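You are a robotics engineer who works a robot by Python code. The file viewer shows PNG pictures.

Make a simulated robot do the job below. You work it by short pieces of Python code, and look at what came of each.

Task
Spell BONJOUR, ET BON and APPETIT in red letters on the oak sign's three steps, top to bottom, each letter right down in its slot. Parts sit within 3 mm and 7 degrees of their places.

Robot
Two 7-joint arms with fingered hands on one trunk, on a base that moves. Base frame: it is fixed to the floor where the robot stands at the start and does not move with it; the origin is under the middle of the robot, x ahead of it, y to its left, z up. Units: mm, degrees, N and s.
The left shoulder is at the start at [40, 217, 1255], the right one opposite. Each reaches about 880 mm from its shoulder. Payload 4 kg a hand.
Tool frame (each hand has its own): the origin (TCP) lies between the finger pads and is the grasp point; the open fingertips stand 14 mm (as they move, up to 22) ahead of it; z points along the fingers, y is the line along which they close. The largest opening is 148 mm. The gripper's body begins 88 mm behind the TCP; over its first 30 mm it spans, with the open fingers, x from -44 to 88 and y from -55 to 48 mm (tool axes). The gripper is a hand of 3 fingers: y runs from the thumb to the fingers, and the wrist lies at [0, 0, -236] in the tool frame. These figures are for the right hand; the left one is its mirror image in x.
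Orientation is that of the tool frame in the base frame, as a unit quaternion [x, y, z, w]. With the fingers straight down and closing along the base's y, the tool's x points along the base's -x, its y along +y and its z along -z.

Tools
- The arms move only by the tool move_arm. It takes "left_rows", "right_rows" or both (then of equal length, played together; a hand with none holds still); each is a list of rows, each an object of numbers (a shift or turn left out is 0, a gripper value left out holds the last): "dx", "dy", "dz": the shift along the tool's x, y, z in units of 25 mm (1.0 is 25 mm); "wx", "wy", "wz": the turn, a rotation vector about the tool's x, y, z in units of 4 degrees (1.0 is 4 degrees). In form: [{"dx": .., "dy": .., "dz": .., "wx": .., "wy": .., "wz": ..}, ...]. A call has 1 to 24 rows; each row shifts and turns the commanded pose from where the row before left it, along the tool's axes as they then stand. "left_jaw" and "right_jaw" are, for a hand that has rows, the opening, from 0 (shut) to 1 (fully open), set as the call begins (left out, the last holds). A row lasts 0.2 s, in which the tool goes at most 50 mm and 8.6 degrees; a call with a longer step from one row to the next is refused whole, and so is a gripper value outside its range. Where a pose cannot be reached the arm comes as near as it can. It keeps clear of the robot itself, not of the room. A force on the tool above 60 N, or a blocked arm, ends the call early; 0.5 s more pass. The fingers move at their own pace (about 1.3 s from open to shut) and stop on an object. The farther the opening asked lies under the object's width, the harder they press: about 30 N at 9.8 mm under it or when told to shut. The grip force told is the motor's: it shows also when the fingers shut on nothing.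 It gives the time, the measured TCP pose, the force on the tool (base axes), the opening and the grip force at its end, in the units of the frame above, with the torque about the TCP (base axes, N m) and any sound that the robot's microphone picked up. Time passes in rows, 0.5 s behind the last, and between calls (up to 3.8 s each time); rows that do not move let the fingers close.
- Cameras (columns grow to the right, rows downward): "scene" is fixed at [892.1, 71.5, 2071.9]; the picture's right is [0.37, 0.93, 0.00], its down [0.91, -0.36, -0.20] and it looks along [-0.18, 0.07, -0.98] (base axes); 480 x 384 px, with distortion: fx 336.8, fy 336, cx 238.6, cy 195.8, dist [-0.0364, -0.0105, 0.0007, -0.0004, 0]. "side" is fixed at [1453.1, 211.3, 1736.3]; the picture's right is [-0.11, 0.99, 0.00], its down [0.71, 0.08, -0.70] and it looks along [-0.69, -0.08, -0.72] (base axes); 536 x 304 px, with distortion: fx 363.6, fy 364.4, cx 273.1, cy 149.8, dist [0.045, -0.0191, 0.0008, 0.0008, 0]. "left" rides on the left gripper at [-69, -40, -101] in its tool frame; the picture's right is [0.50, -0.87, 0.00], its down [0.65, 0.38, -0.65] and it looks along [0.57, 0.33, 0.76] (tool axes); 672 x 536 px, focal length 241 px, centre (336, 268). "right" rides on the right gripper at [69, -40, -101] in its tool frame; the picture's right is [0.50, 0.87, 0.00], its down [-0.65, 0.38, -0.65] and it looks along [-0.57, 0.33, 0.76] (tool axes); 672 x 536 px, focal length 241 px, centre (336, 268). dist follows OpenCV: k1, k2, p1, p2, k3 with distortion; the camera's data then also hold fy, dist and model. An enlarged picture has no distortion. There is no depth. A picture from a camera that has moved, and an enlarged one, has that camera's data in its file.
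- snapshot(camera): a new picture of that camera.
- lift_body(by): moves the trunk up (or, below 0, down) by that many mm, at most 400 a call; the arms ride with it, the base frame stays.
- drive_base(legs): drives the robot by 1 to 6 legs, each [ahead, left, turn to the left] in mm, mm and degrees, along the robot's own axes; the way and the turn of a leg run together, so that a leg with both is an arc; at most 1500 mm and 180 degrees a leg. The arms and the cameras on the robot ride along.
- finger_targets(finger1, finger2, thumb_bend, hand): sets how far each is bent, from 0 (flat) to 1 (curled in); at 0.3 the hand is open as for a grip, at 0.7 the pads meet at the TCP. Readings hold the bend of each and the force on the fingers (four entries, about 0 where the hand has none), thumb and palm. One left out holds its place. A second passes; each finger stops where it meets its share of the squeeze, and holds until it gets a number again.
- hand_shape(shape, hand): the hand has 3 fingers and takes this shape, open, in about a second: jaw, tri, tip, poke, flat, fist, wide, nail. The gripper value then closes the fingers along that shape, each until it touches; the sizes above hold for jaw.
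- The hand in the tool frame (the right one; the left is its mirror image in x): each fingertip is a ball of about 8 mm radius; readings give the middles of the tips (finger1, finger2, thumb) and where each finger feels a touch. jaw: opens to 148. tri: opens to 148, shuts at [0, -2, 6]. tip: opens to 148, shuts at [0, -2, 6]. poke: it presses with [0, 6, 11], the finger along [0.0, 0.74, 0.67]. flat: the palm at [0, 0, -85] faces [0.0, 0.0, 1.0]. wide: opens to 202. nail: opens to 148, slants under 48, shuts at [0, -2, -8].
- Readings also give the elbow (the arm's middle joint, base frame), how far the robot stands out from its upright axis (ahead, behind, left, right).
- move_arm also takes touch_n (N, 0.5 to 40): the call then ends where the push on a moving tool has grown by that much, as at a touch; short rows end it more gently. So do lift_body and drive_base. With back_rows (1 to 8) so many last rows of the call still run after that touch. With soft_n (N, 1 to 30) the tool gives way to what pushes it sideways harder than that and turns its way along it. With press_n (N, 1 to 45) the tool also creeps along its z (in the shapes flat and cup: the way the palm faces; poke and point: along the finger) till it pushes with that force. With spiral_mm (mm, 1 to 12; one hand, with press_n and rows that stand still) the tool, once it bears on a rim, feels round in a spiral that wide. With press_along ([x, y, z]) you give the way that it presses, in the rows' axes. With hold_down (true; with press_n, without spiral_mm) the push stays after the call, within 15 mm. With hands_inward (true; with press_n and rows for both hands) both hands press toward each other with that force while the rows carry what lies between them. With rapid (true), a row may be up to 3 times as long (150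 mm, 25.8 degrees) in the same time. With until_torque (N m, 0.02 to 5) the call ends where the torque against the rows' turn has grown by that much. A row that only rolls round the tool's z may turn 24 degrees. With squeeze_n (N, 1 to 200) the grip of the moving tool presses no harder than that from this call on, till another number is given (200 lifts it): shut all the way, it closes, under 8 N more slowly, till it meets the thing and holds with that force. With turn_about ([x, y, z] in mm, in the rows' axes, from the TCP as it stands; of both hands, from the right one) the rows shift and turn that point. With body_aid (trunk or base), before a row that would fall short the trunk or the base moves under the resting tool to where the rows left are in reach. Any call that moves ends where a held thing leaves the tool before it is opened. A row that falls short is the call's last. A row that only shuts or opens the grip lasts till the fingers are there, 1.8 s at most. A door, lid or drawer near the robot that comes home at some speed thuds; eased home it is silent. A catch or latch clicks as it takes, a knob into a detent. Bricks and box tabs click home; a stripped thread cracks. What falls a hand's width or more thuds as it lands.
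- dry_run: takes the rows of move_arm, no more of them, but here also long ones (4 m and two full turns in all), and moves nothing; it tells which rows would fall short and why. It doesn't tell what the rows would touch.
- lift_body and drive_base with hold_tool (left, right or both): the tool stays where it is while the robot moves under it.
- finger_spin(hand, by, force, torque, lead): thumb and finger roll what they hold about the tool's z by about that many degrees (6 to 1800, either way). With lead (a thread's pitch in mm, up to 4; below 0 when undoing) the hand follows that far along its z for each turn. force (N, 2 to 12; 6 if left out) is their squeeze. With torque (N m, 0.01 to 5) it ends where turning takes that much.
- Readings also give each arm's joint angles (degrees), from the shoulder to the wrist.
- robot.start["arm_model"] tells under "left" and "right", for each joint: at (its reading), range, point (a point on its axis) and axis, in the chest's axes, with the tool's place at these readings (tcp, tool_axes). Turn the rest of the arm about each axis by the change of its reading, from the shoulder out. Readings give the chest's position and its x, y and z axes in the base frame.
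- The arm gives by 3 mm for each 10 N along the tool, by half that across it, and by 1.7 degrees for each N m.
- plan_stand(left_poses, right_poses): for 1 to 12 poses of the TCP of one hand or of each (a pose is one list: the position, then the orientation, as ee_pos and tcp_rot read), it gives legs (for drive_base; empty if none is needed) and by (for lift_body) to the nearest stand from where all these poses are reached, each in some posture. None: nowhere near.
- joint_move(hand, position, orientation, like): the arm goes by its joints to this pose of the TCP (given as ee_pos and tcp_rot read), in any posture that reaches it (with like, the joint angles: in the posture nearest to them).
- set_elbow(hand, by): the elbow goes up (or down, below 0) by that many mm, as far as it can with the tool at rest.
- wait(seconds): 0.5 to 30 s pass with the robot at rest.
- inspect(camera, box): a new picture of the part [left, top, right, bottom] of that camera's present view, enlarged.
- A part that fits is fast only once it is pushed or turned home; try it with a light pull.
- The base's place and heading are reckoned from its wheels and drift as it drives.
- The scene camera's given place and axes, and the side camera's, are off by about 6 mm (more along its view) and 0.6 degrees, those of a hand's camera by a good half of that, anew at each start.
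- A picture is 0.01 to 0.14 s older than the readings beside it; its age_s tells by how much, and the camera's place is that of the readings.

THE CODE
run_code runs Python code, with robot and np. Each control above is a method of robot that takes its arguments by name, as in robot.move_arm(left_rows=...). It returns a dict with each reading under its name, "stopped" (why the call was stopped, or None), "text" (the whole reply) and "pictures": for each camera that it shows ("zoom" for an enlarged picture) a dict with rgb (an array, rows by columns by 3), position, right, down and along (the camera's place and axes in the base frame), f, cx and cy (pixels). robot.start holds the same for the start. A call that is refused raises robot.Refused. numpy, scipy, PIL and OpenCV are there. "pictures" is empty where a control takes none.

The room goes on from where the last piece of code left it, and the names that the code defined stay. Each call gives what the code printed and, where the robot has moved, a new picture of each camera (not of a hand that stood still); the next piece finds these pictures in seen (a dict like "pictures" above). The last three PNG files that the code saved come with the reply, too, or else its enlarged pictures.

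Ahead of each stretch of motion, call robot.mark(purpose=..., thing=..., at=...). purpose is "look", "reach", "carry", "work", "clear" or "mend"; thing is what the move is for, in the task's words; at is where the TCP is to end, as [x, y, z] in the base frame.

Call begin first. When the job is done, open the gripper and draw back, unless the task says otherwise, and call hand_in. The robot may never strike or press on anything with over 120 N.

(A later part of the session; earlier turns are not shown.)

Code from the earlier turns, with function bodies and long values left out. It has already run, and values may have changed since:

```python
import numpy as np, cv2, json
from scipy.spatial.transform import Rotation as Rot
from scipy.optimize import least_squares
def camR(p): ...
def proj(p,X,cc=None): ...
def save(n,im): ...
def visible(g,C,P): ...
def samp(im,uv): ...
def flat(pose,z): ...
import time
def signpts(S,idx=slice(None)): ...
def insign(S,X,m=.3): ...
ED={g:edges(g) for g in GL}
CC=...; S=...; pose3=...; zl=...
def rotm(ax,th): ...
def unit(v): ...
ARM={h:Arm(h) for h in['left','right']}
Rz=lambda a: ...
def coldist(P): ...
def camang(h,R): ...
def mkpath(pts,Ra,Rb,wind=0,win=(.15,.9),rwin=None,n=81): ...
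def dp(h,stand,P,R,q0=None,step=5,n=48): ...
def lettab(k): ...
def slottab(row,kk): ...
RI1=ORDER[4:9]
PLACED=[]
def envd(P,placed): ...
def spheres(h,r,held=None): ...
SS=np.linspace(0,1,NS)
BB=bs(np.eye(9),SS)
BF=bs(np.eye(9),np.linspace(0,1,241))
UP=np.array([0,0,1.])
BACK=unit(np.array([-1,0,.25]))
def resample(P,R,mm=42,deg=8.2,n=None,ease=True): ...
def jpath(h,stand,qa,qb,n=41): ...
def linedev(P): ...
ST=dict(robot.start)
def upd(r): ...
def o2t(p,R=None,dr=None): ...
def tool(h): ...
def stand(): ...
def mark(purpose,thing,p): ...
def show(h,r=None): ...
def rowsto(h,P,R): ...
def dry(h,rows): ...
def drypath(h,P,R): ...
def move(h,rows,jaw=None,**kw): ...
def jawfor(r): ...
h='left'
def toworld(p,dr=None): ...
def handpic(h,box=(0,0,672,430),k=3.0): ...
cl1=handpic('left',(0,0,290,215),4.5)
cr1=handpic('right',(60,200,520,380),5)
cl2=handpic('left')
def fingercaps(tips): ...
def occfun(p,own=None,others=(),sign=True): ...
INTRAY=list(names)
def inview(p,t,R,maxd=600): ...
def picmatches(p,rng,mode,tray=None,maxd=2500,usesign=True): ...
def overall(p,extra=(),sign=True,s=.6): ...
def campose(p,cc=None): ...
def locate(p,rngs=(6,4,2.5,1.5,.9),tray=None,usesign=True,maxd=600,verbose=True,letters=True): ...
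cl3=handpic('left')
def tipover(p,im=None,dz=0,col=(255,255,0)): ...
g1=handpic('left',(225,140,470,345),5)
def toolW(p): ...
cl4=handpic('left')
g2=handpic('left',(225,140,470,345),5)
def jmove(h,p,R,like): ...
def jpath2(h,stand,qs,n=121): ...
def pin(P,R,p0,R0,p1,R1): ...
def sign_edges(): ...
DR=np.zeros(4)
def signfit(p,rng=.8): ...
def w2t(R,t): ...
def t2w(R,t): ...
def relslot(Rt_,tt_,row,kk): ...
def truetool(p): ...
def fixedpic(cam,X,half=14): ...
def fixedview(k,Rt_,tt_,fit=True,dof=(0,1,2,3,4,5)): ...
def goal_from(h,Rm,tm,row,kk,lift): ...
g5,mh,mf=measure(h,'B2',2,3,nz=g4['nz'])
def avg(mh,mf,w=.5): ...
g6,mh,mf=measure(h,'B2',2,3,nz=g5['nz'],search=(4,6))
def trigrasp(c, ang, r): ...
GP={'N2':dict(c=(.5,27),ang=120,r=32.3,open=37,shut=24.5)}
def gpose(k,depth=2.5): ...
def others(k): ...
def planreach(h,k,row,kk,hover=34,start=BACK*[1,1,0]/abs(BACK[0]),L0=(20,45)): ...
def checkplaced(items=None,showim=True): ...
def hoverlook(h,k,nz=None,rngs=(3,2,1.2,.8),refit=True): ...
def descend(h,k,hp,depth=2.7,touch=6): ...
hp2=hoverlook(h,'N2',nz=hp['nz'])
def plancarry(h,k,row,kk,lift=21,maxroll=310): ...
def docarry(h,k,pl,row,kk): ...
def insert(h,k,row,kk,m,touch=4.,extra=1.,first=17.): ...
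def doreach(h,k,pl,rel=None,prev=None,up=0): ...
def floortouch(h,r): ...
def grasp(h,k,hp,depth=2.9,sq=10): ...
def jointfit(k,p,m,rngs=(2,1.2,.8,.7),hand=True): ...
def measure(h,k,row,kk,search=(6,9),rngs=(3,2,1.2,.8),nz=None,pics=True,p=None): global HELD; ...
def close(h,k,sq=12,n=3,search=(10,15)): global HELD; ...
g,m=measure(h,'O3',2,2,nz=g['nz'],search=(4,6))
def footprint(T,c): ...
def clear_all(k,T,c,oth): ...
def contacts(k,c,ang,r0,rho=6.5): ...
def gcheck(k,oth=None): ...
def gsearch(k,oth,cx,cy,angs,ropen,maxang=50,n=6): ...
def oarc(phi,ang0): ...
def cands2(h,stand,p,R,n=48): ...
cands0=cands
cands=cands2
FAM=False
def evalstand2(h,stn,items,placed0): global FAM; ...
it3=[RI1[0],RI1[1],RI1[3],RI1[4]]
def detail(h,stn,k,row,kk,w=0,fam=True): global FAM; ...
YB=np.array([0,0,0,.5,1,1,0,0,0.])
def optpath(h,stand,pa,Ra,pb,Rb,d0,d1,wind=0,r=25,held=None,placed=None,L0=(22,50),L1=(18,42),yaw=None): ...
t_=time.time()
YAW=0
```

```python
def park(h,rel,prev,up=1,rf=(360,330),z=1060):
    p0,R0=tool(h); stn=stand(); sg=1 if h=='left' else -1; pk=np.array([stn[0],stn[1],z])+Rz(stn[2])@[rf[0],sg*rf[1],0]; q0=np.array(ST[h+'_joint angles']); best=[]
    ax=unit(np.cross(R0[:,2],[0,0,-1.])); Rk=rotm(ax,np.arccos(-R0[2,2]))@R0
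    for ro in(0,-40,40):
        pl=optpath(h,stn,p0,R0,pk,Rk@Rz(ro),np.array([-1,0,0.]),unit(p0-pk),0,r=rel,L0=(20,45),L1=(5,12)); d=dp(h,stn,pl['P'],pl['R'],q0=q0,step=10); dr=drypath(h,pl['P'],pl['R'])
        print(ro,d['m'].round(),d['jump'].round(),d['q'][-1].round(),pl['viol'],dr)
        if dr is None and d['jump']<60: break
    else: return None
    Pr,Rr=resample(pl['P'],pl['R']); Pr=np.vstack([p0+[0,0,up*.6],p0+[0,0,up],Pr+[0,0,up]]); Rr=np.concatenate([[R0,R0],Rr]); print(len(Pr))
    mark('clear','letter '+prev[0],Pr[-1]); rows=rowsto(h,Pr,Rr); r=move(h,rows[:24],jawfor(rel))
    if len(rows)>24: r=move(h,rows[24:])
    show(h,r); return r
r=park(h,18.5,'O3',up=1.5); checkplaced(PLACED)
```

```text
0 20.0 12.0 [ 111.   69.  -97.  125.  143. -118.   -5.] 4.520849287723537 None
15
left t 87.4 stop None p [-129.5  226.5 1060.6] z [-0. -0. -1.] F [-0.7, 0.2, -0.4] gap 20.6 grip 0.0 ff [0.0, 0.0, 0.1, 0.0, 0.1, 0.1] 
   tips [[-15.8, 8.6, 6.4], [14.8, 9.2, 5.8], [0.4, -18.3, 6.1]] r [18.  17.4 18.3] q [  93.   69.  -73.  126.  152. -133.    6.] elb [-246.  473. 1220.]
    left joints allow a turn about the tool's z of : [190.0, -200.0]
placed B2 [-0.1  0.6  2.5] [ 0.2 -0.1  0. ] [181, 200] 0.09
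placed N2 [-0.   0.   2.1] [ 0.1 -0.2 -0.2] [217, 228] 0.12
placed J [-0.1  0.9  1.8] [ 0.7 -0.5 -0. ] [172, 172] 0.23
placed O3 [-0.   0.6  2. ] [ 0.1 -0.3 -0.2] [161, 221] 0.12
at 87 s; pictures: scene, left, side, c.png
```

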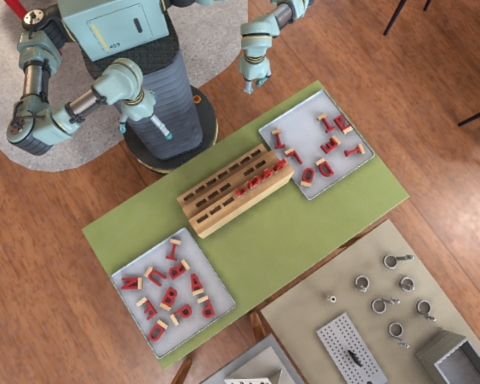

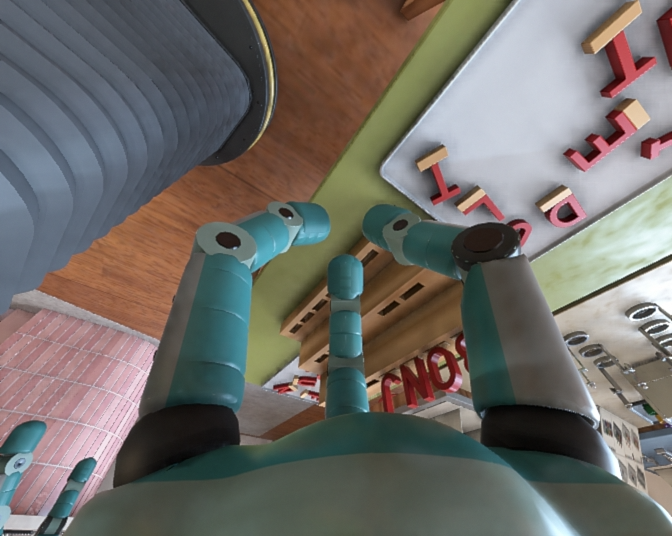

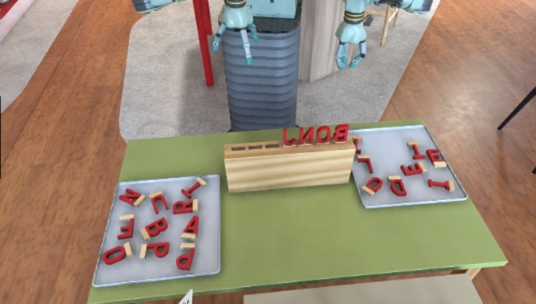

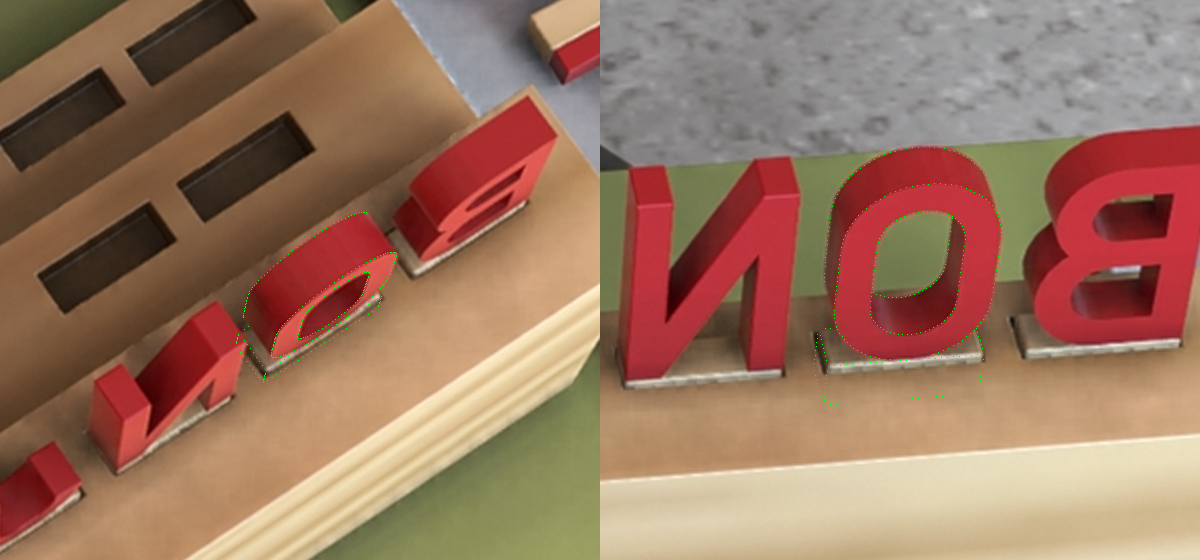

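```python
def basepose():
    x,y,a=ST['robot x, y, heading']; p=o2t([x,y,0]); return np.array([p[0],p[1],a+DR[3]-S[2]])
def leg(frm,to):
    d=(Rz(frm[2]).T@[to[0]-frm[0],to[1]-frm[1],0])[:2]; th=np.radians(to[2]-frm[2])
    if abs(th)>1e-3: d=np.linalg.solve(np.array([[np.sin(th),np.cos(th)-1],[1-np.cos(th),np.sin(th)]])/th,d)
    return [float(d[0]),float(d[1]),float(np.degrees(th))]
def drive(*targets):
    cur=basepose(); legs=[]
    for t in targets:
        t=np.array([t[0]-5*np.cos(np.radians(t[2])),t[1]-5*np.sin(np.radians(t[2])),t[2]]); legs.append(leg(cur,t)); cur=t
    r=upd(robot.drive_base(legs=legs)); print('legs',np.round(legs).tolist(),'->',np.round(stand(),1),r['stopped']); return r
h='right'; pt,Rt=gpose('R'); Ra,ta=lettab('R'); mark('reach','letter R',ta+Ra@pt)
r=drive((-505,-215,38)); r=upd(robot.hand_shape(shape='tri',hand='right')); show(h,r)
def setdrift(p):
    # move the located picture's error into the base's drift
    global DR
    tp,tR=truetool(p); po,Ro=p['tool']; Rw,tw=t2w(tR,tp); M=Rw@Ro.T; a=np.degrees(np.arctan2(M[1,0]-M[0,1],M[0,0]+M[1,1]))
    C1,R1=campose(p); d=tw-Rz(a)@po; DR=np.array([d[0],d[1],0,a]); p['dr']=DR.copy(); toworld(p,DR); p['nz']=np.zeros(6); R=camR(p)
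    p['nz']=np.r_[R.T@(C1-p['position']),np.degrees(Rot.from_matrix(R.T@R1).as_rotvec())]-CC[p['cam']]; print('drift',DR,'nz',p['nz'])
cr2=handpic(h,(0,0,672,430),4); cr2['dr']=DR.copy(); save('a',overall(cr2,s=.45))
```

```text
legs [[1.0, -212.0, 50.0]] -> [-506.2 -214.3   38.7 1202.4] None
right t 91.1 stop None p [-195.     0.7 1102.7] z [ 0. -0. -1.] F [0.8, -0.5, -0.3] gap 148.1 grip 0.0 ff [0.1, 0.0, 0.0, 0.0, 0.0, 0.1] 
   tips [[70.9, 41.1, 5.8], [-70.8, 41.3, 6.2], [-0.5, -82.6, 6.1]] r [82.  82.  82.6] q [ 100.   17.  -75.  113. -120.  128.  143.] elb [ -17. -206. 1272.]
at 91 s; pictures: scene, right, left, side, a.png
```

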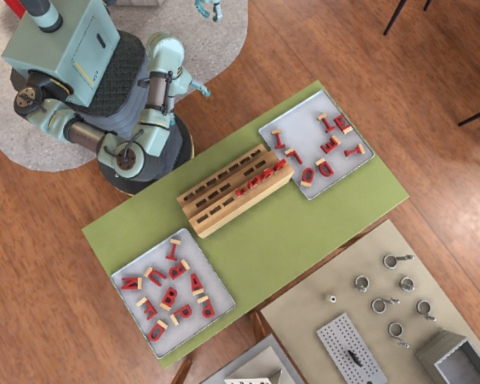

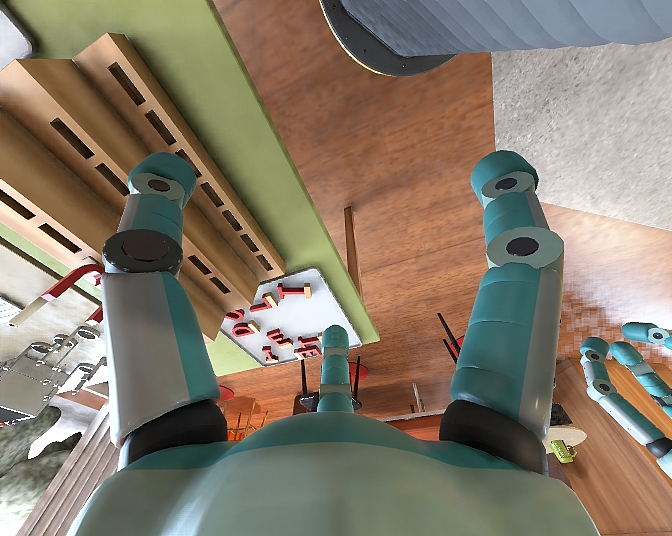

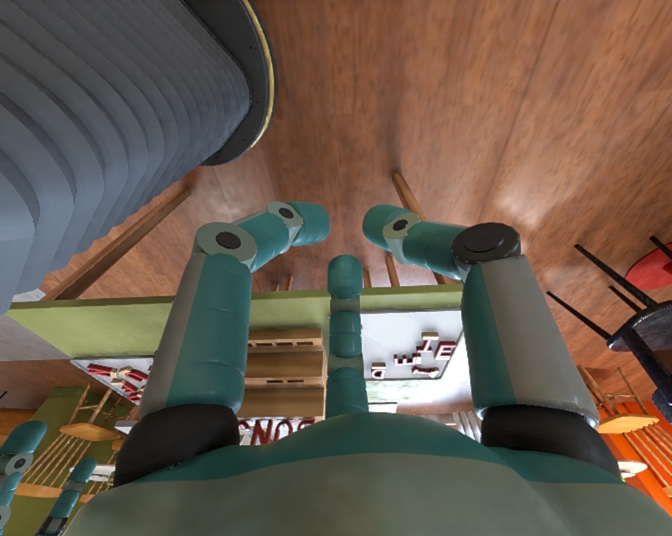

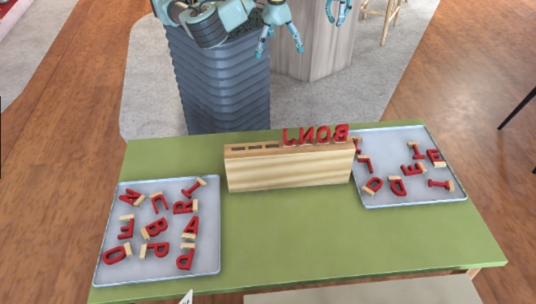

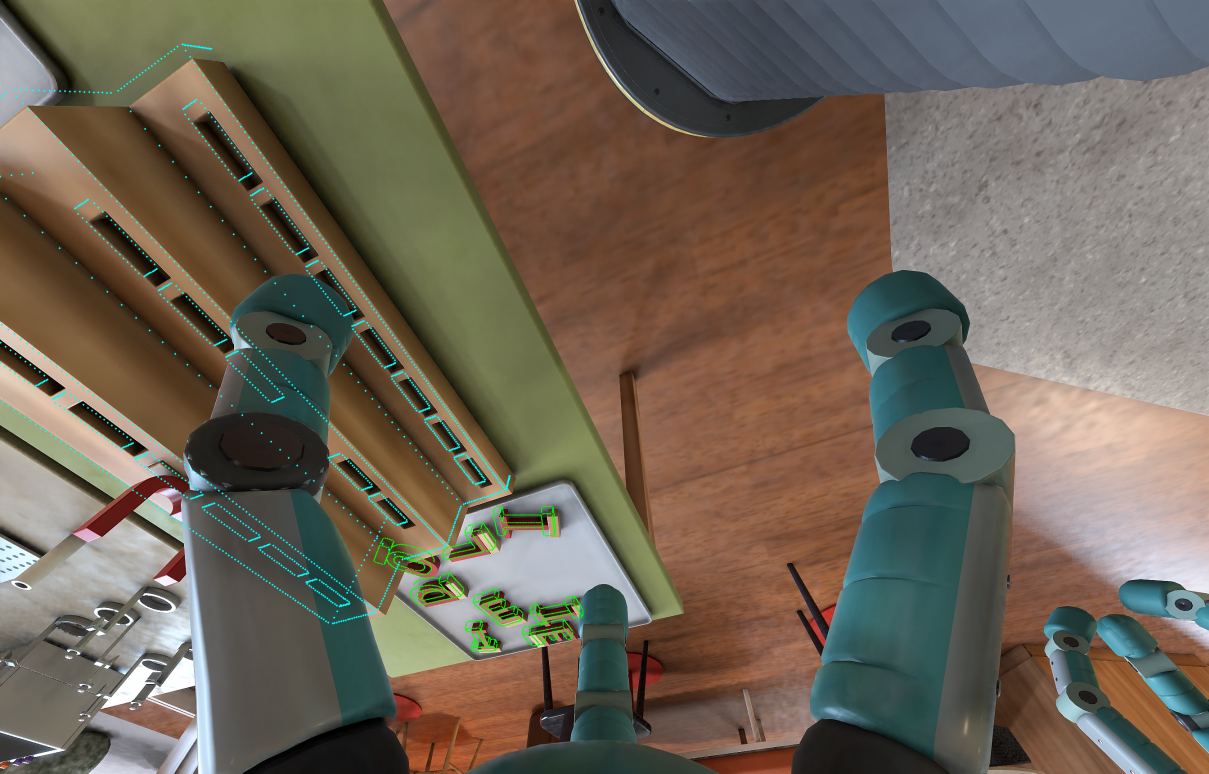

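```python
def coarseloc(p,rad=22,st=2.,dth=(-1.2,-.6,0,.6,1.2),tray=None):
    p.setdefault('nz',np.zeros(6)); C,Rc=campose(p); g=p['rgb'].astype(np.float32); g=cv2.GaussianBlur(g,(0,0),3.)
    gx=cv2.Sobel(g,cv2.CV_32F,1,0)/8; gy=cv2.Sobel(g,cv2.CV_32F,0,1)/8; oth=[(k,flat(pose3[k],zl)) for k in(tray or INTRAY)]; occ=occfun(p,None,(),False)
    P,D=signpts(S); d=unit(C-P); ok=~insign(S,P[:,None]+np.r_[1.5,3,5,8,np.arange(12,200,6)][None,:,None]*d[:,None]).any(1); Ps=[P[ok]];Ds=[D[ok]]
    for k,(R,t) in oth:
        if inview(p,t,R,450):
            E,Dd,K=ED[k[0]]; v=visible(k[0],(C-t)@R,E)&(E[:,2]==0); Ps.append((E[v]@R.T+t)[::2]);Ds.append((Dd[v]@R.T)[::2])
    P,D=np.vstack(Ps),np.vstack(Ds); uv=proj(p,P); hh,ww=g.shape[:2]; ok=((P-C)@Rc[:,2]>30)&(uv[:,0]>0)&(uv[:,0]<ww)&(uv[:,1]>0)&(uv[:,1]<hh); P,D=P[ok],D[ok]; ok=~occ(C,P); P,D=P[ok],D[ok]
    t_=unit(proj(p,P+D)-proj(p,P)); n=np.c_[-t_[:,1],t_[:,0]]; sh=np.array([(x,y,0) for x in np.arange(-rad,rad+.1,st) for y in np.arange(-rad,rad+.1,st)]); best=(-1,)
    for a in dth:
        Q=((P-C)@Rz(a).T+C)[None]+sh[:,None]; uv=proj(p,Q.reshape(-1,3)).reshape(len(sh),-1,2)
        sc=np.minimum(np.linalg.norm(samp(gx,uv)*n[:,0,None]+samp(gy,uv)*n[:,1,None],axis=2),5).mean(1); j=sc.argmax()
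        if sc[j]>best[0]: best=(sc[j],a,sh[j],np.median(sc))
    _,a,s,_=best; M=Rz(-a); C1=C-M@s; R1=M@Rc; R=camR(p)
    p['nz']=np.r_[R.T@(C1-p['position']),np.degrees(Rot.from_matrix(R.T@R1).as_rotvec())]-CC[p['cam']]; print('coarse',best,len(P))
coarseloc(cr2); setdrift(cr2); locate(cr2,(2.5,1.5,.9),maxd=900); setdrift(cr2); print(np.round(stand(),1)); save('a',overall(cr2,s=.45))
stn=stand(); q0=np.array(ST[h+'_joint angles']); pt,Rt=gpose('R'); Ra,ta=lettab('R'); ph=ta+Ra@pt+[0,0,130]; Q,m,E=cands(h,stn,ph,Ra@Rt,72)
for j in np.where((m>20)&(Q[:,2]<-30))[0][::3]:
    P,R,J=jpath(h,stn,q0,Q[j]); SP,SR=spheres(h,82); cl=envd(P[:,None]+np.einsum('nij,kj->nki',R,SP),PLACED)-SR; print(Q[j].round(),round(linedev(P)),cl.min().round(),P[::10].round().tolist())
```

```text
coarse (np.float64(4.8751373538607155), 0.6, array([-2.,  4.,  0.]), np.float64(1.9147391865824825)) 1033
drift [ 1.78 -0.53  0.   -0.6 ] nz [ 0.  0. -0. -0. -0. -0.]
locate [-0.  0. -0. -0. -0. -0.] med 0.301 [('I', 215), ('D', 312), ('O2', 117), ('E1', 279), ('L', 251), ('E2', 217), ('T2', 126), ('T3', 261)] 934
drift [ 1.78 -0.53  0.   -0.6 ] nz [ 0. -0. -0. -0. -0. -0.]
[-506.7 -217.5   38.1 1201.6]
[  69.   61.  -56.   65.  117. -124.  -22.] 428 42.0 [[-196.0, -9.0, 1105.0], [-247.0, 87.0, 1230.0], [73.0, 131.0, 1367.0], [352.0, -91.0, 1126.0], [230.0, -346.0, 949.0]]
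[  59.   56.  -35.   65.  114. -138.  -16.] 450 38.0 [[-196.0, -9.0, 1105.0], [-251.0, 98.0, 1261.0], [100.0, 113.0, 1404.0], [357.0, -108.0, 1127.0], [230.0, -346.0, 949.0]]
[  99.   63. -109.   65.  128.  -98.  -34.] 386 49.0 [[-196.0, -9.0, 1105.0], [-246.0, 59.0, 1177.0], [17.0, 153.0, 1291.0], [332.0, -64.0, 1119.0], [230.0, -346.0, 949.0]]
[  83.   64.  -82.   65.  122. -110.  -28.] 407 46.0 [[-196.0, -9.0, 1105.0], [-246.0, 74.0, 1202.0], [44.0, 145.0, 1330.0], [343.0, -75.0, 1125.0], [230.0, -346.0, 949.0]]
[ 108.   61. -126.   65. -100.   90.   88.] 95 9.0 [[-196.0, -9.0, 1105.0], [-84.0, -20.0, 1072.0], [40.0, -77.0, 1033.0], [153.0, -186.0, 992.0], [230.0, -346.0, 949.0]]
[  94.   64. -100.   65. -117.  102.   84.] 105 -2.0 [[-196.0, -9.0, 1105.0], [-81.0, -13.0, 1079.0], [45.0, -67.0, 1041.0], [157.0, -179.0, 995.0], [230.0, -346.0, 949.0]]
[  78.   63.  -73.   65. -135.  115.   78.] 116 -4.0 [[-196.0, -9.0, 1105.0], [-82.0, -4.0, 1086.0], [47.0, -55.0, 1046.0], [161.0, -172.0, 995.0], [230.0, -346.0, 949.0]]
at 91 s; pictures: a.png
```

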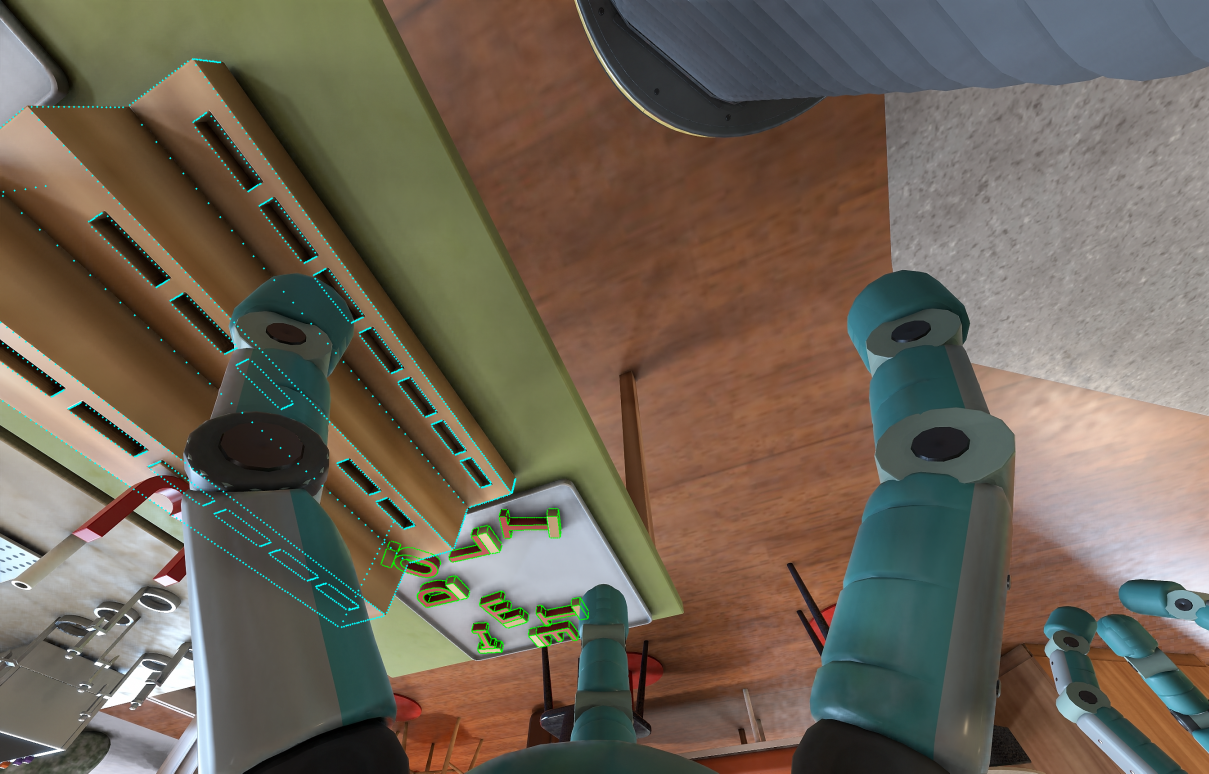

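```python
def locate(p,rngs=(6,4,2.5,1.5,.9),tray=None,usesign=True,maxd=600,verbose=True,letters=True):
    p.setdefault('nz',np.zeros(6)); Ps,_=signpts(S)
    for rng in rngs:
        LMs,SMs=picmatches(p,rng,'red' if rng>1.1 else 'all',tray,maxd,usesign); n0=p['nz'].copy()
        if not letters: LMs=[]
        def f(dx):
            x=n0+dx; c2={p['cam']:CC[p['cam']]+x}; r=[]
            for k,(P,uv,nn,sc) in LMs:
                R,t=flat(pose3[k],zl); r.append(((proj(p,P@R.T+t,c2)-uv)*nn).sum(1)/sc)
            if SMs is not None and len(SMs[0])>20: idx,uv,nn,sc=SMs; r.append(((proj(p,Ps[idx],c2)-uv)*nn).sum(1)/sc)
            return np.concatenate(r+[x*[.05,.05,.05,.2,.2,.2]])
        s=least_squares(f,np.zeros(6),loss='cauchy',f_scale=max(.15,rng*.25)); p['nz']=n0+s.x
    if verbose: print('locate',p['nz'].round(2),'med',np.median(abs(s.fun)).round(3),[(k,len(m[0])) for k,m in LMs],0 if SMs is None else len(SMs[0]))
locate(cr2,(2,1.2,.9),maxd=900); setdrift(cr2); stn=stand()
ph=ta+Ra@pt+[0,0,34]; Q,m,E=cands(h,stn,ph,Ra@Rt,72); qh=Q[np.abs(Q-[75,58,-70,62,115,-110,-25]).sum(1).argmin()]; print(qh.round())
SP,SR=spheres(h,82); res=[]; lw=tool('left')[0]+[0,0,200]
for fa in(.4,.6,.8,1.):
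  for q5 in(-60,-30,0,30,60,90):
    for q6 in(-20,-35):
      for q3 in(-75,-105,-125):
        qv=q0+(qh-q0)*fa; qv[2]=q3; qv[0]=100; qv[4]=q5; qv[5]=q6; qv[6]=50
        P,R,J=jpath(h,stn,q0,qv,21); P2,R2,J2=jpath(h,stn,qv,qh,21); PP=np.vstack([P,P2[:-3]]); RR=np.concatenate([R,R2[:-3]]); X=PP[:,None]+np.einsum('nij,kj->nki',RR,SP)
        cl=(envd(X,PLACED)-SR).min(); dl=np.linalg.norm(X-lw,axis=2).min(); L=np.linalg.norm(np.diff(np.vstack([P,P2]),axis=0),axis=1).sum()
        if linedev(P)<185 and cl>35 and dl>200: res.append((L,qv,linedev(P),cl,dl,P[-1],linedev(P2)))
res.sort(key=lambda x:x[0])
for x in res[:6]: print(round(x[0]),x[1].round(),round(x[2]),round(x[3]),round(x[4]),x[5].round(),round(x[6]))
```

```text
locate [-0.95  0.12  0.07  0.03  0.07 -0.09] med 0.192 [('I', 212), ('D', 314), ('O2', 116), ('E1', 281), ('L', 254), ('E2', 231), ('T2', 140), ('T3', 261)] 1009
drift [ 2.77 -1.28  0.   -0.48] nz [ 0.01  0.05  0.01  0.03 -0.   -0.  ]
[  65.   61.  -69.   62.  111. -100.  -35.]
1590 [100.  43. -75.  82. -30. -20.  50.] 172 42 241 [ 185.   47. 1499.] 202
1624 [100.  43. -75.  82. -60. -20.  50.] 162 42 264 [ 154.   44. 1518.] 233
1638 [100.  35. -75.  92. -60. -20.  50.] 141 41 207 [  -9.  129. 1508.] 268
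1699 [100.  35. -75.  92. -60. -35.  50.] 165 40 202 [   2.   93. 1547.] 266
at 91 s; pictures: none, as the robot has not moved
```

```python
from scipy.optimize import minimize
lim=ARM[h].lim; c0=np.array([stn[0],stn[1],stn[3]]); ph2=ta+Ra@pt+[0,0,110]; Q,m,E=cands(h,stn,ph2,Ra@Rt,72); qh=Q[np.abs(Q-[95,62,-105,64,125,-98,-34]).sum(1).argmin()]
def cost(qv,full=False):
    P,R,J=jpath(h,stn,q0,qv,13); P2,R2,J2=jpath(h,stn,qv,qh,13); PP=np.vstack([P,P2]); RR=np.concatenate([R,R2]); X=PP[:,None]+np.einsum('nij,kj->nki',RR,SP)
    cl=(envd(X,PLACED)-SR).min(); dl=np.linalg.norm(X-lw,axis=2).min(); L=np.linalg.norm(np.diff(PP,axis=0),axis=1).sum(); bd=(coldist((X-c0)@Rz(stn[2]))-SR).min()
    pen=max(0,linedev(P)-175)+max(0,linedev(P2)-175)+max(0,45-cl)+max(0,200-dl)+max(0,60-bd)+max(0,qv[5]+15)*5+np.maximum(0,lim[:,0]+20-qv).sum()+np.maximum(0,qv-lim[:,1]+20).sum()+max(0,P[-1,2]-P2[:,2].min()-1e9)
    if full: return L,linedev(P),linedev(P2),cl,dl,bd,PP[::3].round().tolist()
    return L+10*pen+.5*(np.abs(qv-q0).sum()+np.abs(qv-qh).sum())
best=None
for x0 in([100,43,-100,85,20,-20,50],[110,50,-125,75,60,-20,20],[90,40,-100,95,-20,-15,60]):
    s=minimize(cost,x0,method='Powell',options=dict(maxfev=900,xtol=.5,ftol=1e-3)); print(s.x.round(),round(s.fun),cost(s.x,True))
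    if best is None or s.fun<best.fun: best=s
```

```text
[  90.   86. -108.  101.   33.  -15.   24.] 1320 (np.float64(901.7300294450844), np.float64(143.4017517064251), np.float64(79.58188594587476), np.float64(45.09851468850816), np.float64(335.1767037546438), np.float64(103.10148404521898), [[-196.0, -9.0, 1105.0], [-198.0, -25.0, 1096.0], [-130.0, 3.0, 1146.0], [87.0, -40.0, 1146.0], [264.0, -280.0, 1017.0], [301.0, -312.0, 991.0], [316.0, -350.0, 952.0], [292.0, -365.0, 926.0], [247.0, -354.0, 924.0]])
[ 103.   77. -127.   88.   42.  -15.    4.] 1385 (np.float64(959.7955090511578), np.float64(170.81522101988529), np.float64(71.48660555279535), np.float64(45.06080543724933), np.float64(329.77784019316573), np.float64(104.68205828091557), [[-196.0, -9.0, 1105.0], [-196.0, -18.0, 1094.0], [-111.0, 28.0, 1136.0], [135.0, -17.0, 1124.0], [316.0, -287.0, 980.0], [339.0, -319.0, 970.0], [338.0, -354.0, 949.0], [303.0, -365.0, 930.0], [249.0, -353.0, 926.0]])
[  90.   79. -106.  101.   20.  -15.   23.] 1325 (np.float64(914.1076487350631), np.float64(127.39581875851674), np.float64(92.27310921515377), np.float64(45.062756840252725), np.float64(324.3809658942289), np.float64(105.5362046972782), [[-196.0, -9.0, 1105.0], [-199.0, -13.0, 1093.0], [-140.0, 20.0, 1136.0], [58.0, 1.0, 1147.0], [263.0, -200.0, 1045.0], [310.0, -243.0, 1020.0], [333.0, -306.0, 974.0], [306.0, -345.0, 936.0], [250.0, -351.0, 925.0]])
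at 91 s; pictures: none, as the robot has not moved
```

```python
def cost(qv,full=False):
    P,R,J=jpath(h,stn,q0,qv,17); P2,R2,J2=jpath(h,stn,qv,qh,9); PP=np.vstack([P,P2]); RR=np.concatenate([R,R2]); X=PP[:,None]+np.einsum('nij,kj->nki',RR,SP)
    cl=(envd(X[:17],PLACED)-SR).min(); dl=np.linalg.norm(X-lw,axis=2).min(); L=np.linalg.norm(np.diff(PP,axis=0),axis=1).sum(); bd=(coldist((X-c0)@Rz(stn[2]))-SR).min()
    pen=max(0,linedev(P)-165)+max(0,85-cl)+max(0,200-dl)+max(0,60-bd)+max(0,qv[5]+22)*5+np.maximum(0,lim[:,0]+20-qv).sum()+np.maximum(0,qv-lim[:,1]+20).sum()
    if full: return np.round([L,linedev(P),linedev(P2),cl,dl,bd]),PP[::2].round().tolist()
    return L+10*pen+.5*(np.abs(qv-q0).sum()+np.abs(qv-qh).sum())
s=minimize(cost,best.x,method='Powell',options=dict(maxfev=1200,xtol=.5,ftol=1e-3)); qv=s.x; print(qv.round(),cost(qv,True))
P,R,J=jpath(h,stn,q0,qv,5)
if cost(qv,True)[0][3]>75:
    mark('reach','letter R',ta+Ra@pt)
    try: r=jmove(h,P[-1],R[-1],qv); show(h,r)
    except robot.Refused as e: print('refused',e)
```

```text
[ 102.   86. -113.  124.   11.  -22.   20.] (array([843.,  85.,  88.,  85., 327.,  94.]), [[-196.0, -9.0, 1105.0], [-193.0, -23.0, 1091.0], [-198.0, -30.0, 1090.0], [-198.0, -28.0, 1106.0], [-176.0, -18.0, 1133.0], [-121.0, -12.0, 1160.0], [-36.0, -27.0, 1171.0], [62.0, -79.0, 1154.0], [143.0, -170.0, 1104.0], [208.0, -201.0, 1077.0], [285.0, -276.0, 1014.0], [293.0, -336.0, 958.0], [255.0, -354.0, 930.0]])
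right t 96.2 stop None p [ 143.6 -170.1 1103.2] z [ 0.53  0.82 -0.21] F [-0.2, 1.0, 0.3] gap 148.1 grip 0.0 ff [0.1, 0.0, 0.1, 0.0, 0.0, 0.0] 
   tips [[70.9, 41.1, 5.8], [-70.8, 41.3, 6.2], [-0.5, -82.6, 6.1]] r [82.  82.  82.6] q [ 106.   87. -117.  124.   10.  -22.   20.] elb [ -83. -622. 1199.]
at 96 s; pictures: scene, right, side
```

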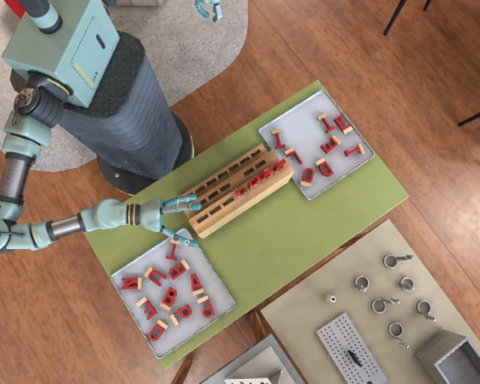

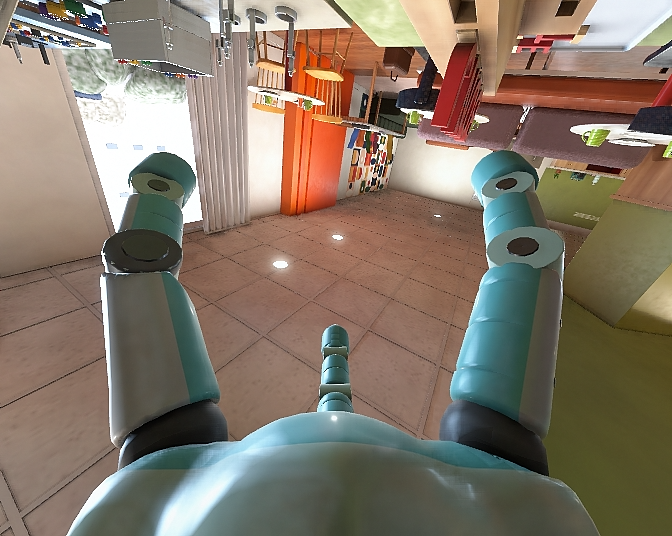

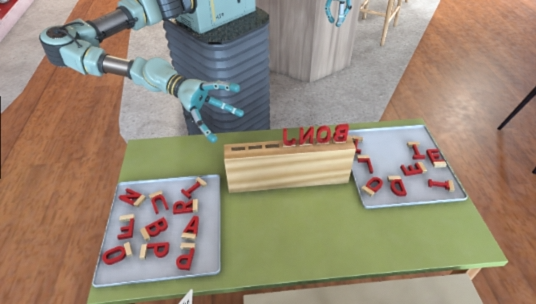

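```python
cr3=handpic(h,(0,0,672,300),3); cr3['dr']=DR.copy()
p0,R0=tool(h); YAW=0
def planreach(h,k,row,kk,hover=34,start=None,L0=(20,45),yaws=(0,),cyaw=None):
    start=np.array([-1,0,0.]) if start is None else start; cyaw=(30 if h=='right' else 0) if cyaw is None else cyaw
    pt,Rt=gpose(k); Ra,ta=lettab(k); ph=ta+Ra@pt+[0,0,hover]; p0,R0=tool(h); stn=stand(); q0=np.array(ST[h+'_joint angles']); o=[]
    Rb,tb=slottab(row,kk); pb=tb+Rb@pt+[0,0,19]; r1=mkpath([p0,ph],R0,Ra@Rt,0,n=2)[2]; r2=mkpath([p0,ph],Ra@Rt,Rb@Rt,0,n=2)[2]
    cs=[optpath(h,stn,ph-[0,0,hover],Ra@Rt,pb,Rb@Rt,UP,BACK,w,r=GP[k]['r'],held=(pt,Rt),yaw=cyaw) for w in(-1,0,1) if abs(r2+360*w)<310]
    for w in(-1,0,1):
      for yw in yaws:
        if abs(r1+360*w)>310: continue
        pl=optpath(h,stn,p0,R0,ph,Ra@Rt,start,UP,w,r=GP[k]['open'],L0=L0,L1=(10,25),yaw=yw); d=dp(h,stn,pl['P'],pl['R'],q0=q0,step=10)
        if d is None: continue
        for c in cs:
            d2=dp(h,stn,c['P'],c['R'],q0=d['q'][-1],step=10)
            if d2: o.append((d['cost']+d2['cost']+2*(abs(pl['roll'])+abs(c['roll'])),pl,d,c,d2,yw))
    o.sort(key=lambda x:x[0])
    for c_,pl,d,c,d2,yw in o[:3]: print('cost %d | reach yaw %d roll %d m %d jump %d viol %.0f'%(c_,yw,pl['roll'],d['m'],d['jump'],pl['viol']),d['q'][-1].round(),'| carry roll %d m %d jump %d'%(c['roll'],d2['m'],d2['jump']),d2['q'][-1].round())
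    if o:
        _,pl,d,c,d2,yw=o[0]; a=resample(pl['P'],pl['R'],n=11,ease=False); b=resample(c['P'],c['R'],n=13,ease=False); pl['dry']=drypath(h,pl['P'],pl['R']); pl['dryall']=dry(h,rowsto(h,np.vstack([a[0],b[0]]),np.concatenate([a[1],b[1]])))
        print('cam',round(camang(h,Rt)),'dry reach:',pl['dry'],'| dry all:',pl['dryall'])
    return o
o=planreach(h,'R',2,-3,hover=40,start=unit(np.array([.6,-.7,-.3])),L0=(12,30))
if o and o[0][1]['dry'] is None and o[0][1]['dryall'] is None:
    r=doreach(h,'R',o[0][1]); hp=hoverlook(h,'R',rngs=(5,3,2,1.2,.8),refit=False)
```

```text
cost 7023 | reach yaw 0 roll 22 m 14 jump 18 viol 0 [ 78.  62. -91.  62. 118. -92. -38.] | carry roll -88 m 19 jump 11 [  27.   34.  -43.  122.   -6. -117.  -86.]
cost 36082 | reach yaw 0 roll 22 m 14 jump 18 viol 0 [ 78.  62. -91.  62. 118. -92. -38.] | carry roll 271 m 4 jump 268 [  27.   34.  -43.  122.   -6. -117.  -86.]
cam 48 dry reach: None | dry all: None
right t 99.5 stop None p [ 229.  -347.3  860.5] z [-0. -0. -1.] F [0.2, 0.7, 0.0] gap 54.9 grip 0.1 ff [0.0, 0.0, 0.0, 0.0, 0.0, 0.0] 
   tips [[29.5, 17.0, 6.7], [-29.4, 17.6, 5.7], [-0.1, -35.6, 6.3]] r [34.  34.3 35.6] q [  96.   60. -124.   64.  129.  -78.  -44.] elb [   5. -481. 1204.]
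    right joints allow a turn about the tool's z of : [220.0, -130.0]
err [-1.2 -1.6  1.2]
locate [ 1.97 -0.19  0.14 -0.06 -0.16  0.02] med 0.179 [('P1', 198), ('A', 199), ('P2', 21), ('O1', 191), ('B1', 137), ('F', 260), ('R', 212), ('U', 340), ('T1', 239)] 2
true-read [-1.07  1.21 -0.15] [-0.04 -0.12 -0.12]
at 100 s; pictures: scene, right, side, a.png
```

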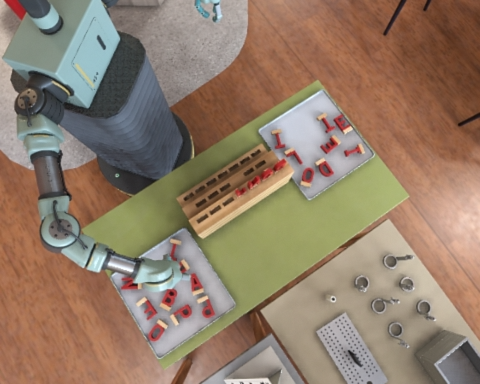

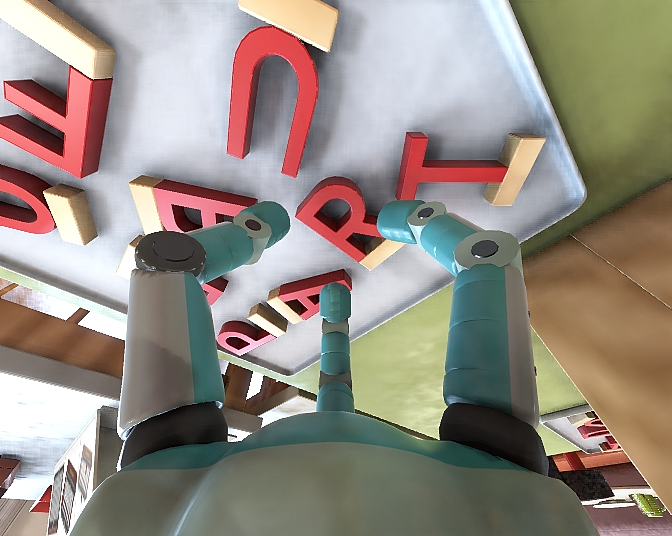

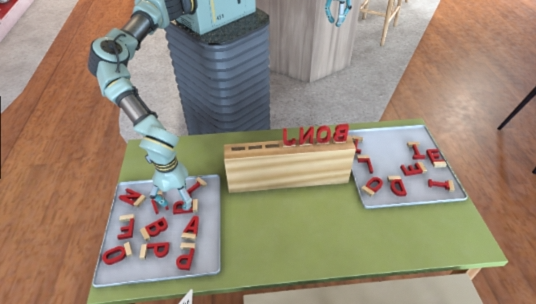

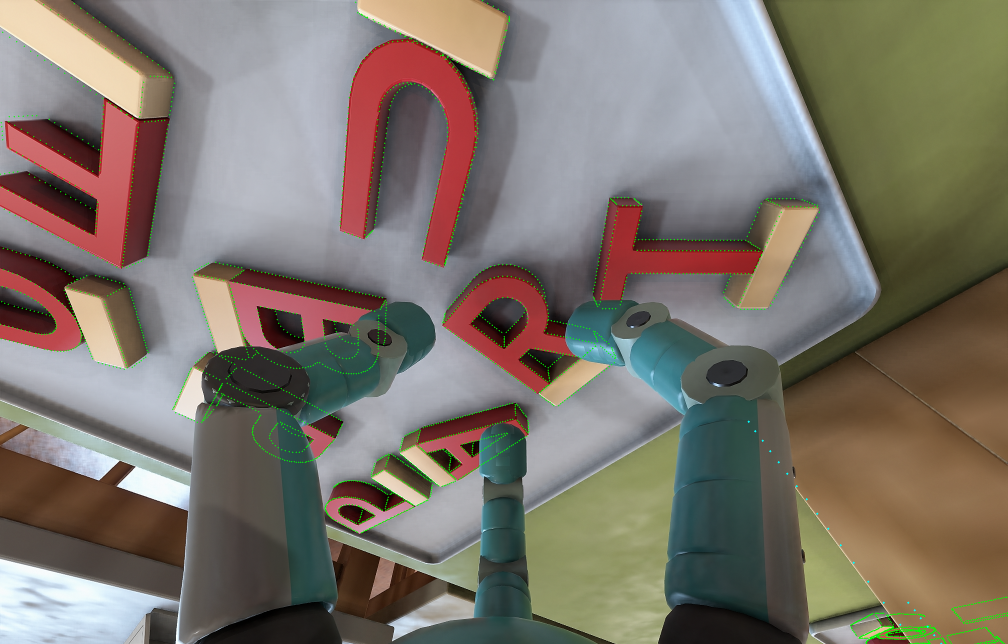

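View /tmp

```text
4.0K	/tmp
```

```python
import inspect
print(YAW,h,INTRAY,PLACED,stand(),tool(h)[0])
gcheck('R')
print(contacts('R',GP['R']['c'],GP['R']['ang'],35).round(1))
save('a',overall(hp,s=.5))
```

```text
0 right ['P1', 'A', 'P2', 'O1', 'B1', 'F', 'R', 'U', 'N1', 'T1', 'I', 'D', 'O2', 'E1', 'L', 'E2', 'T2', 'T3'] [('B2', 2, 3), ('N2', 2, 1), ('J', 2, 0), ('O3', 2, 2)] (np.float64(-505.1686870057809), np.float64(-218.09054288461232), np.float64(38.225535355731104), np.float64(1197.7)) [ 228.96 -347.29  860.5 ]
R open tips [[-12.3, 74.7], [28.3, 29.7], [-31.0, 17.1]] own [6.7 2.6 3. ] tray [4.2 2.1 9.8] contacts [[-11.0, 66.0, 26.0, 12.0], [24.0, 31.0, 31.0, 5.0], [-26.0, 21.0, 29.0, 42.0]]
[[-10.5  66.4  26.5  12. ]
 [ 24.2  31.   30.8   4.8]
 [-26.4  21.3  28.8  42. ]]
at 100 s; pictures: a.png
```

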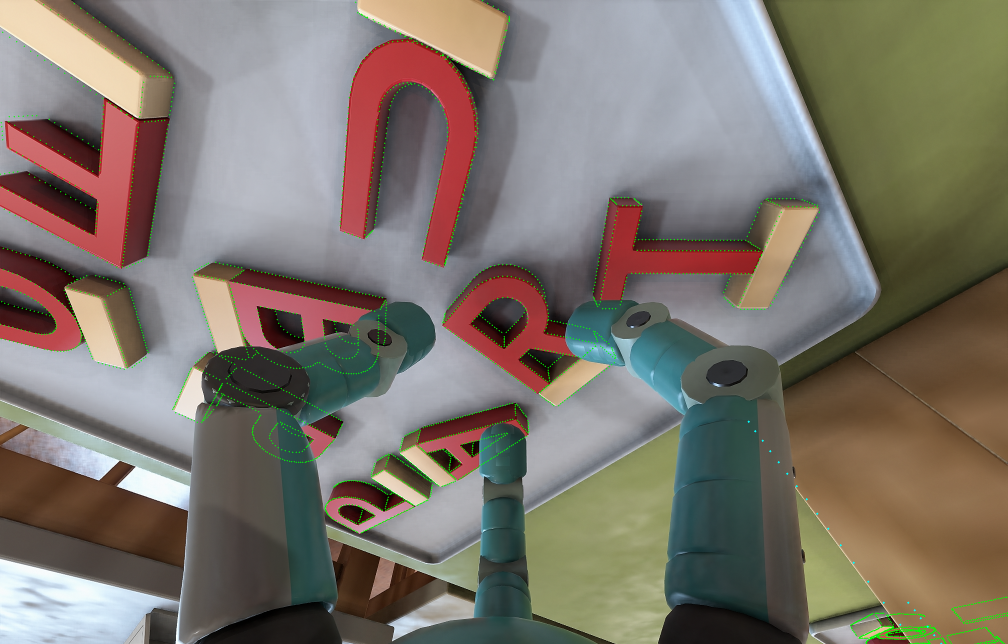

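```python
def tipcrops(p,rad=90):
    im=tipover(p); tp,tR=toolW(p); out=[]
    for t in p['tips']:
        u=proj(p,(tp+tR@t)[None],CC)[0].astype(int); c=np.zeros((2*rad,2*rad,3),np.uint8); s=im[max(0,u[1]-rad):u[1]+rad,max(0,u[0]-rad):u[0]+rad]; c[:s.shape[0],:s.shape[1]]=s
        out.append(cv2.resize(c,None,fx=2,fy=2,interpolation=cv2.INTER_CUBIC))
    return np.hstack(out)
for n in ['cl3','cl4','g1','g2','hp2','hp','cr2','cr3']:
    p_=globals()[n]; print(n,p_['cam'],p_['rgb'].shape,p_['tips'].round(1).tolist(),np.round(p_['tool'][0]),p_.get('nz'))
L=[p_ for p_ in (cl3,cl4,g1,g2,hp2) if p_['cam']=='left']
save('a',np.vstack([tipcrops(hp),tipcrops(L[0])[:,::-1]]))
```

```text
cl3 left (1289, 2015, 3) [[-33.6, 18.4, 5.9], [33.3, 19.0, 5.4], [-0.2, -37.2, 5.2]] [469. 475. 819.] [-0.78  0.32 -0.13 -0.11 -0.07 -0.04]
cl4 left (1289, 2015, 3) [[-17.0, 10.2, 2.2], [20.1, 13.8, 3.7], [0.0, -26.2, 3.8]] [469. 475. 819.] [-1.06 -0.4   0.71 -0.34 -0.1   0.05]
g1 left (1024, 1226, 3) [[-17.0, 10.2, 2.2], [20.1, 13.8, 3.7], [0.0, -26.2, 3.8]] [469. 475. 819.] None
g2 left (1024, 1226, 3) [[-16.9, 9.1, 3.3], [22.0, 11.6, 5.7], [-0.3, -25.9, 5.1]] [468. 476. 976.] None
hp2 left (1289, 2015, 3) [[-31.8, 18.9, 6.0], [31.9, 18.1, 6.2], [-0.5, -36.6, 6.4]] [530. 551. 819.] [-0.96 -1.06  0.24 -0.06  0.04 -0.03]
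hp right (1289, 2015, 3) [[29.5, 17.0, 6.7], [-29.4, 17.6, 5.7], [-0.1, -35.6, 6.3]] [ 835. -144.  860.] [ 1.97 -0.19  0.14 -0.06 -0.16  0.02]
cr2 right (1719, 2687, 3) [[70.9, 41.1, 5.8], [-70.8, 41.3, 6.2], [-0.5, -82.6, 6.1]] [ 348.   97. 1103.] [ 0.01  0.05  0.01  0.03 -0.   -0.  ]
cr3 right (899, 2015, 3) [[70.9, 41.1, 5.8], [-70.8, 41.3, 6.2], [-0.5, -82.6, 6.1]] [ 713.   10. 1103.] None
at 100 s; pictures: a.png
```

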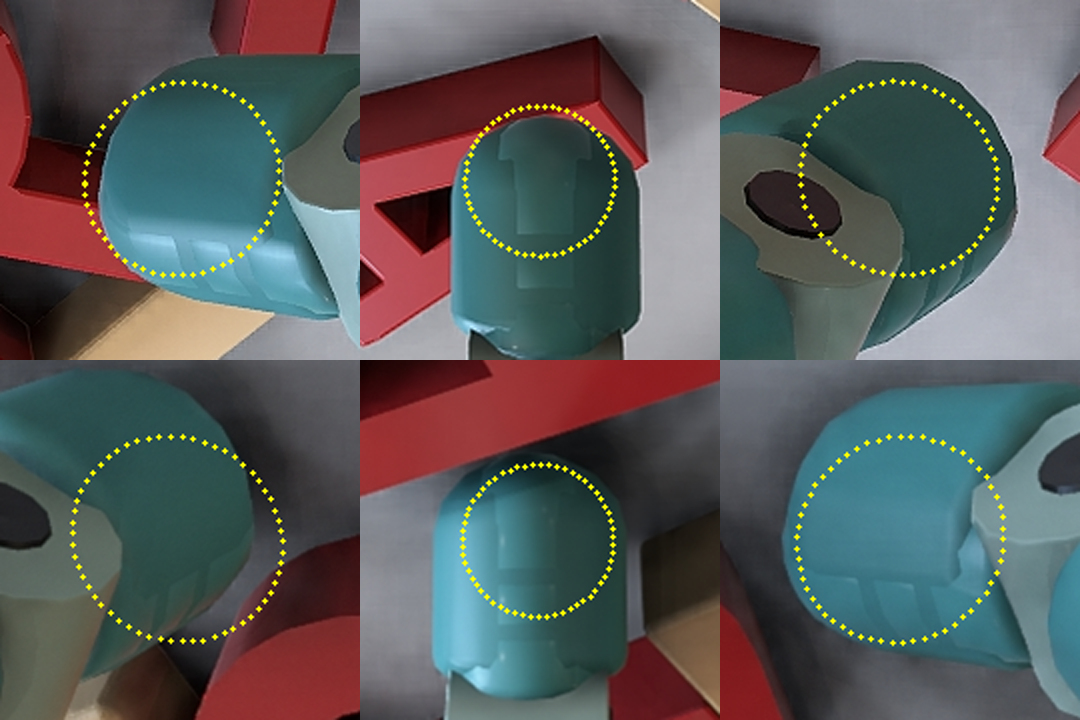

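```python
def teal(im):
    f=im.astype(np.float32)+3; return (np.minimum(f[...,1],f[...,2])-f[...,0])/f.sum(-1)
def tipsil(p,rho=9.2):
    tp,tR=toolW(p); C,Rc=campose(p,CC); T=cv2.GaussianBlur(teal(p['rgb']),(0,0),1.)[...,None]; out=[]; H,W=T.shape[:2]
    for i,t in enumerate(p['tips']):
        X=tp+tR@t; d=unit(X-C); dj=tp+tR@fingercaps(p['tips'])[3*i][1]; a=X-dj; a=unit(a-(a@d)*d); b=np.cross(d,a); pts=[]
        for an in np.radians(np.arange(-85,86,5)):
            e=np.cos(an)*a+np.sin(an)*b; rs=np.arange(3,15,.1); uv=proj(p,X+rs[:,None]*e,CC)
            if uv.min()<2 or uv[:,0].max()>W-3 or uv[:,1].max()>H-3: continue
            v=cv2.remap(T,uv[:,0].astype(np.float32)[None],uv[:,1].astype(np.float32)[None],cv2.INTER_LINEAR).ravel(); g=v[:-6]-v[6:]; j=g.argmax()
            if v[:15].mean()>.07 and v[-10:].mean()<.04 and g[j]>.03: pts.append((uv[j+3],tR.T@unit(X+rs[j+3]*e-C)))
        out.append(pts)
    return out,tR.T@(C-tp),tR.T@Rc
def tipfit(ps,fix=None):
    D=[(p,)+tipsil(p) for p in ps]; cams=['left','right']
    def f(x):
        r=[]
        for n,(p,sil,C,Rc) in enumerate(D):
            c=C+x[3*cams.index(p['cam']):][:3]
            for i,pts in enumerate(sil):
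                if len(pts)<8: continue
                t=p['tips'][i]; X=t+np.r_[unit(t[:2])*x[6],x[7]]; d=np.array([q[1] for q in pts]); r.append(np.linalg.norm(np.cross(X-c,d),axis=1)-x[8])
        return np.concatenate(r+[[x[2]*5]])
    s=least_squares(f,np.r_[np.zeros(8),9],loss='soft_l1',f_scale=.4); print([[len(a) for a in d[1]] for d in D]); print(s.x.round(2),np.median(abs(s.fun)).round(2)); return s.x,D
allp=[(n,v) for n,v in list(globals().items()) if isinstance(v,dict) and 'rgb' in v and 'tips' in v]
print([(n,v['cam']) for n,v in allp])
x,D=tipfit([hp,cr2,cr3,cl1,cr1,cl2,hp2,g,g5,g6])
im=hp['rgb'].copy()
for pts in D[0][1]:
    for u,_ in pts: cv2.circle(im,(int(u[0]),int(u[1])),2,(255,255,0),-1)
save('a',im[500:1050,650:1350])
```

```text
[('g', 'left'), ('p', 'left'), ('cl1', 'left'), ('cr1', 'right'), ('cl2', 'left'), ('cl3', 'left'), ('g1', 'left'), ('cl4', 'left'), ('g2', 'left'), ('g3', 'left'), ('g4', 'left'), ('g5', 'left'), ('g6', 'left'), ('q', 'left'), ('hp', 'right'), ('hp2', 'left'), ('cr2', 'right'), ('cr3', 'right'), ('p_', 'right')]
[[35, 35, 35], [35, 35, 32], [35, 0, 35], [31, 0, 0], [0, 35, 0], [35, 35, 35], [35, 35, 35], [23, 17, 25], [35, 6, 35], [35, 12, 35]]
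[-0.11  1.2  -0.    1.56 -2.41 -3.46  3.61 -2.32 11.01] 0.53
at 100 s; pictures: a.png
```

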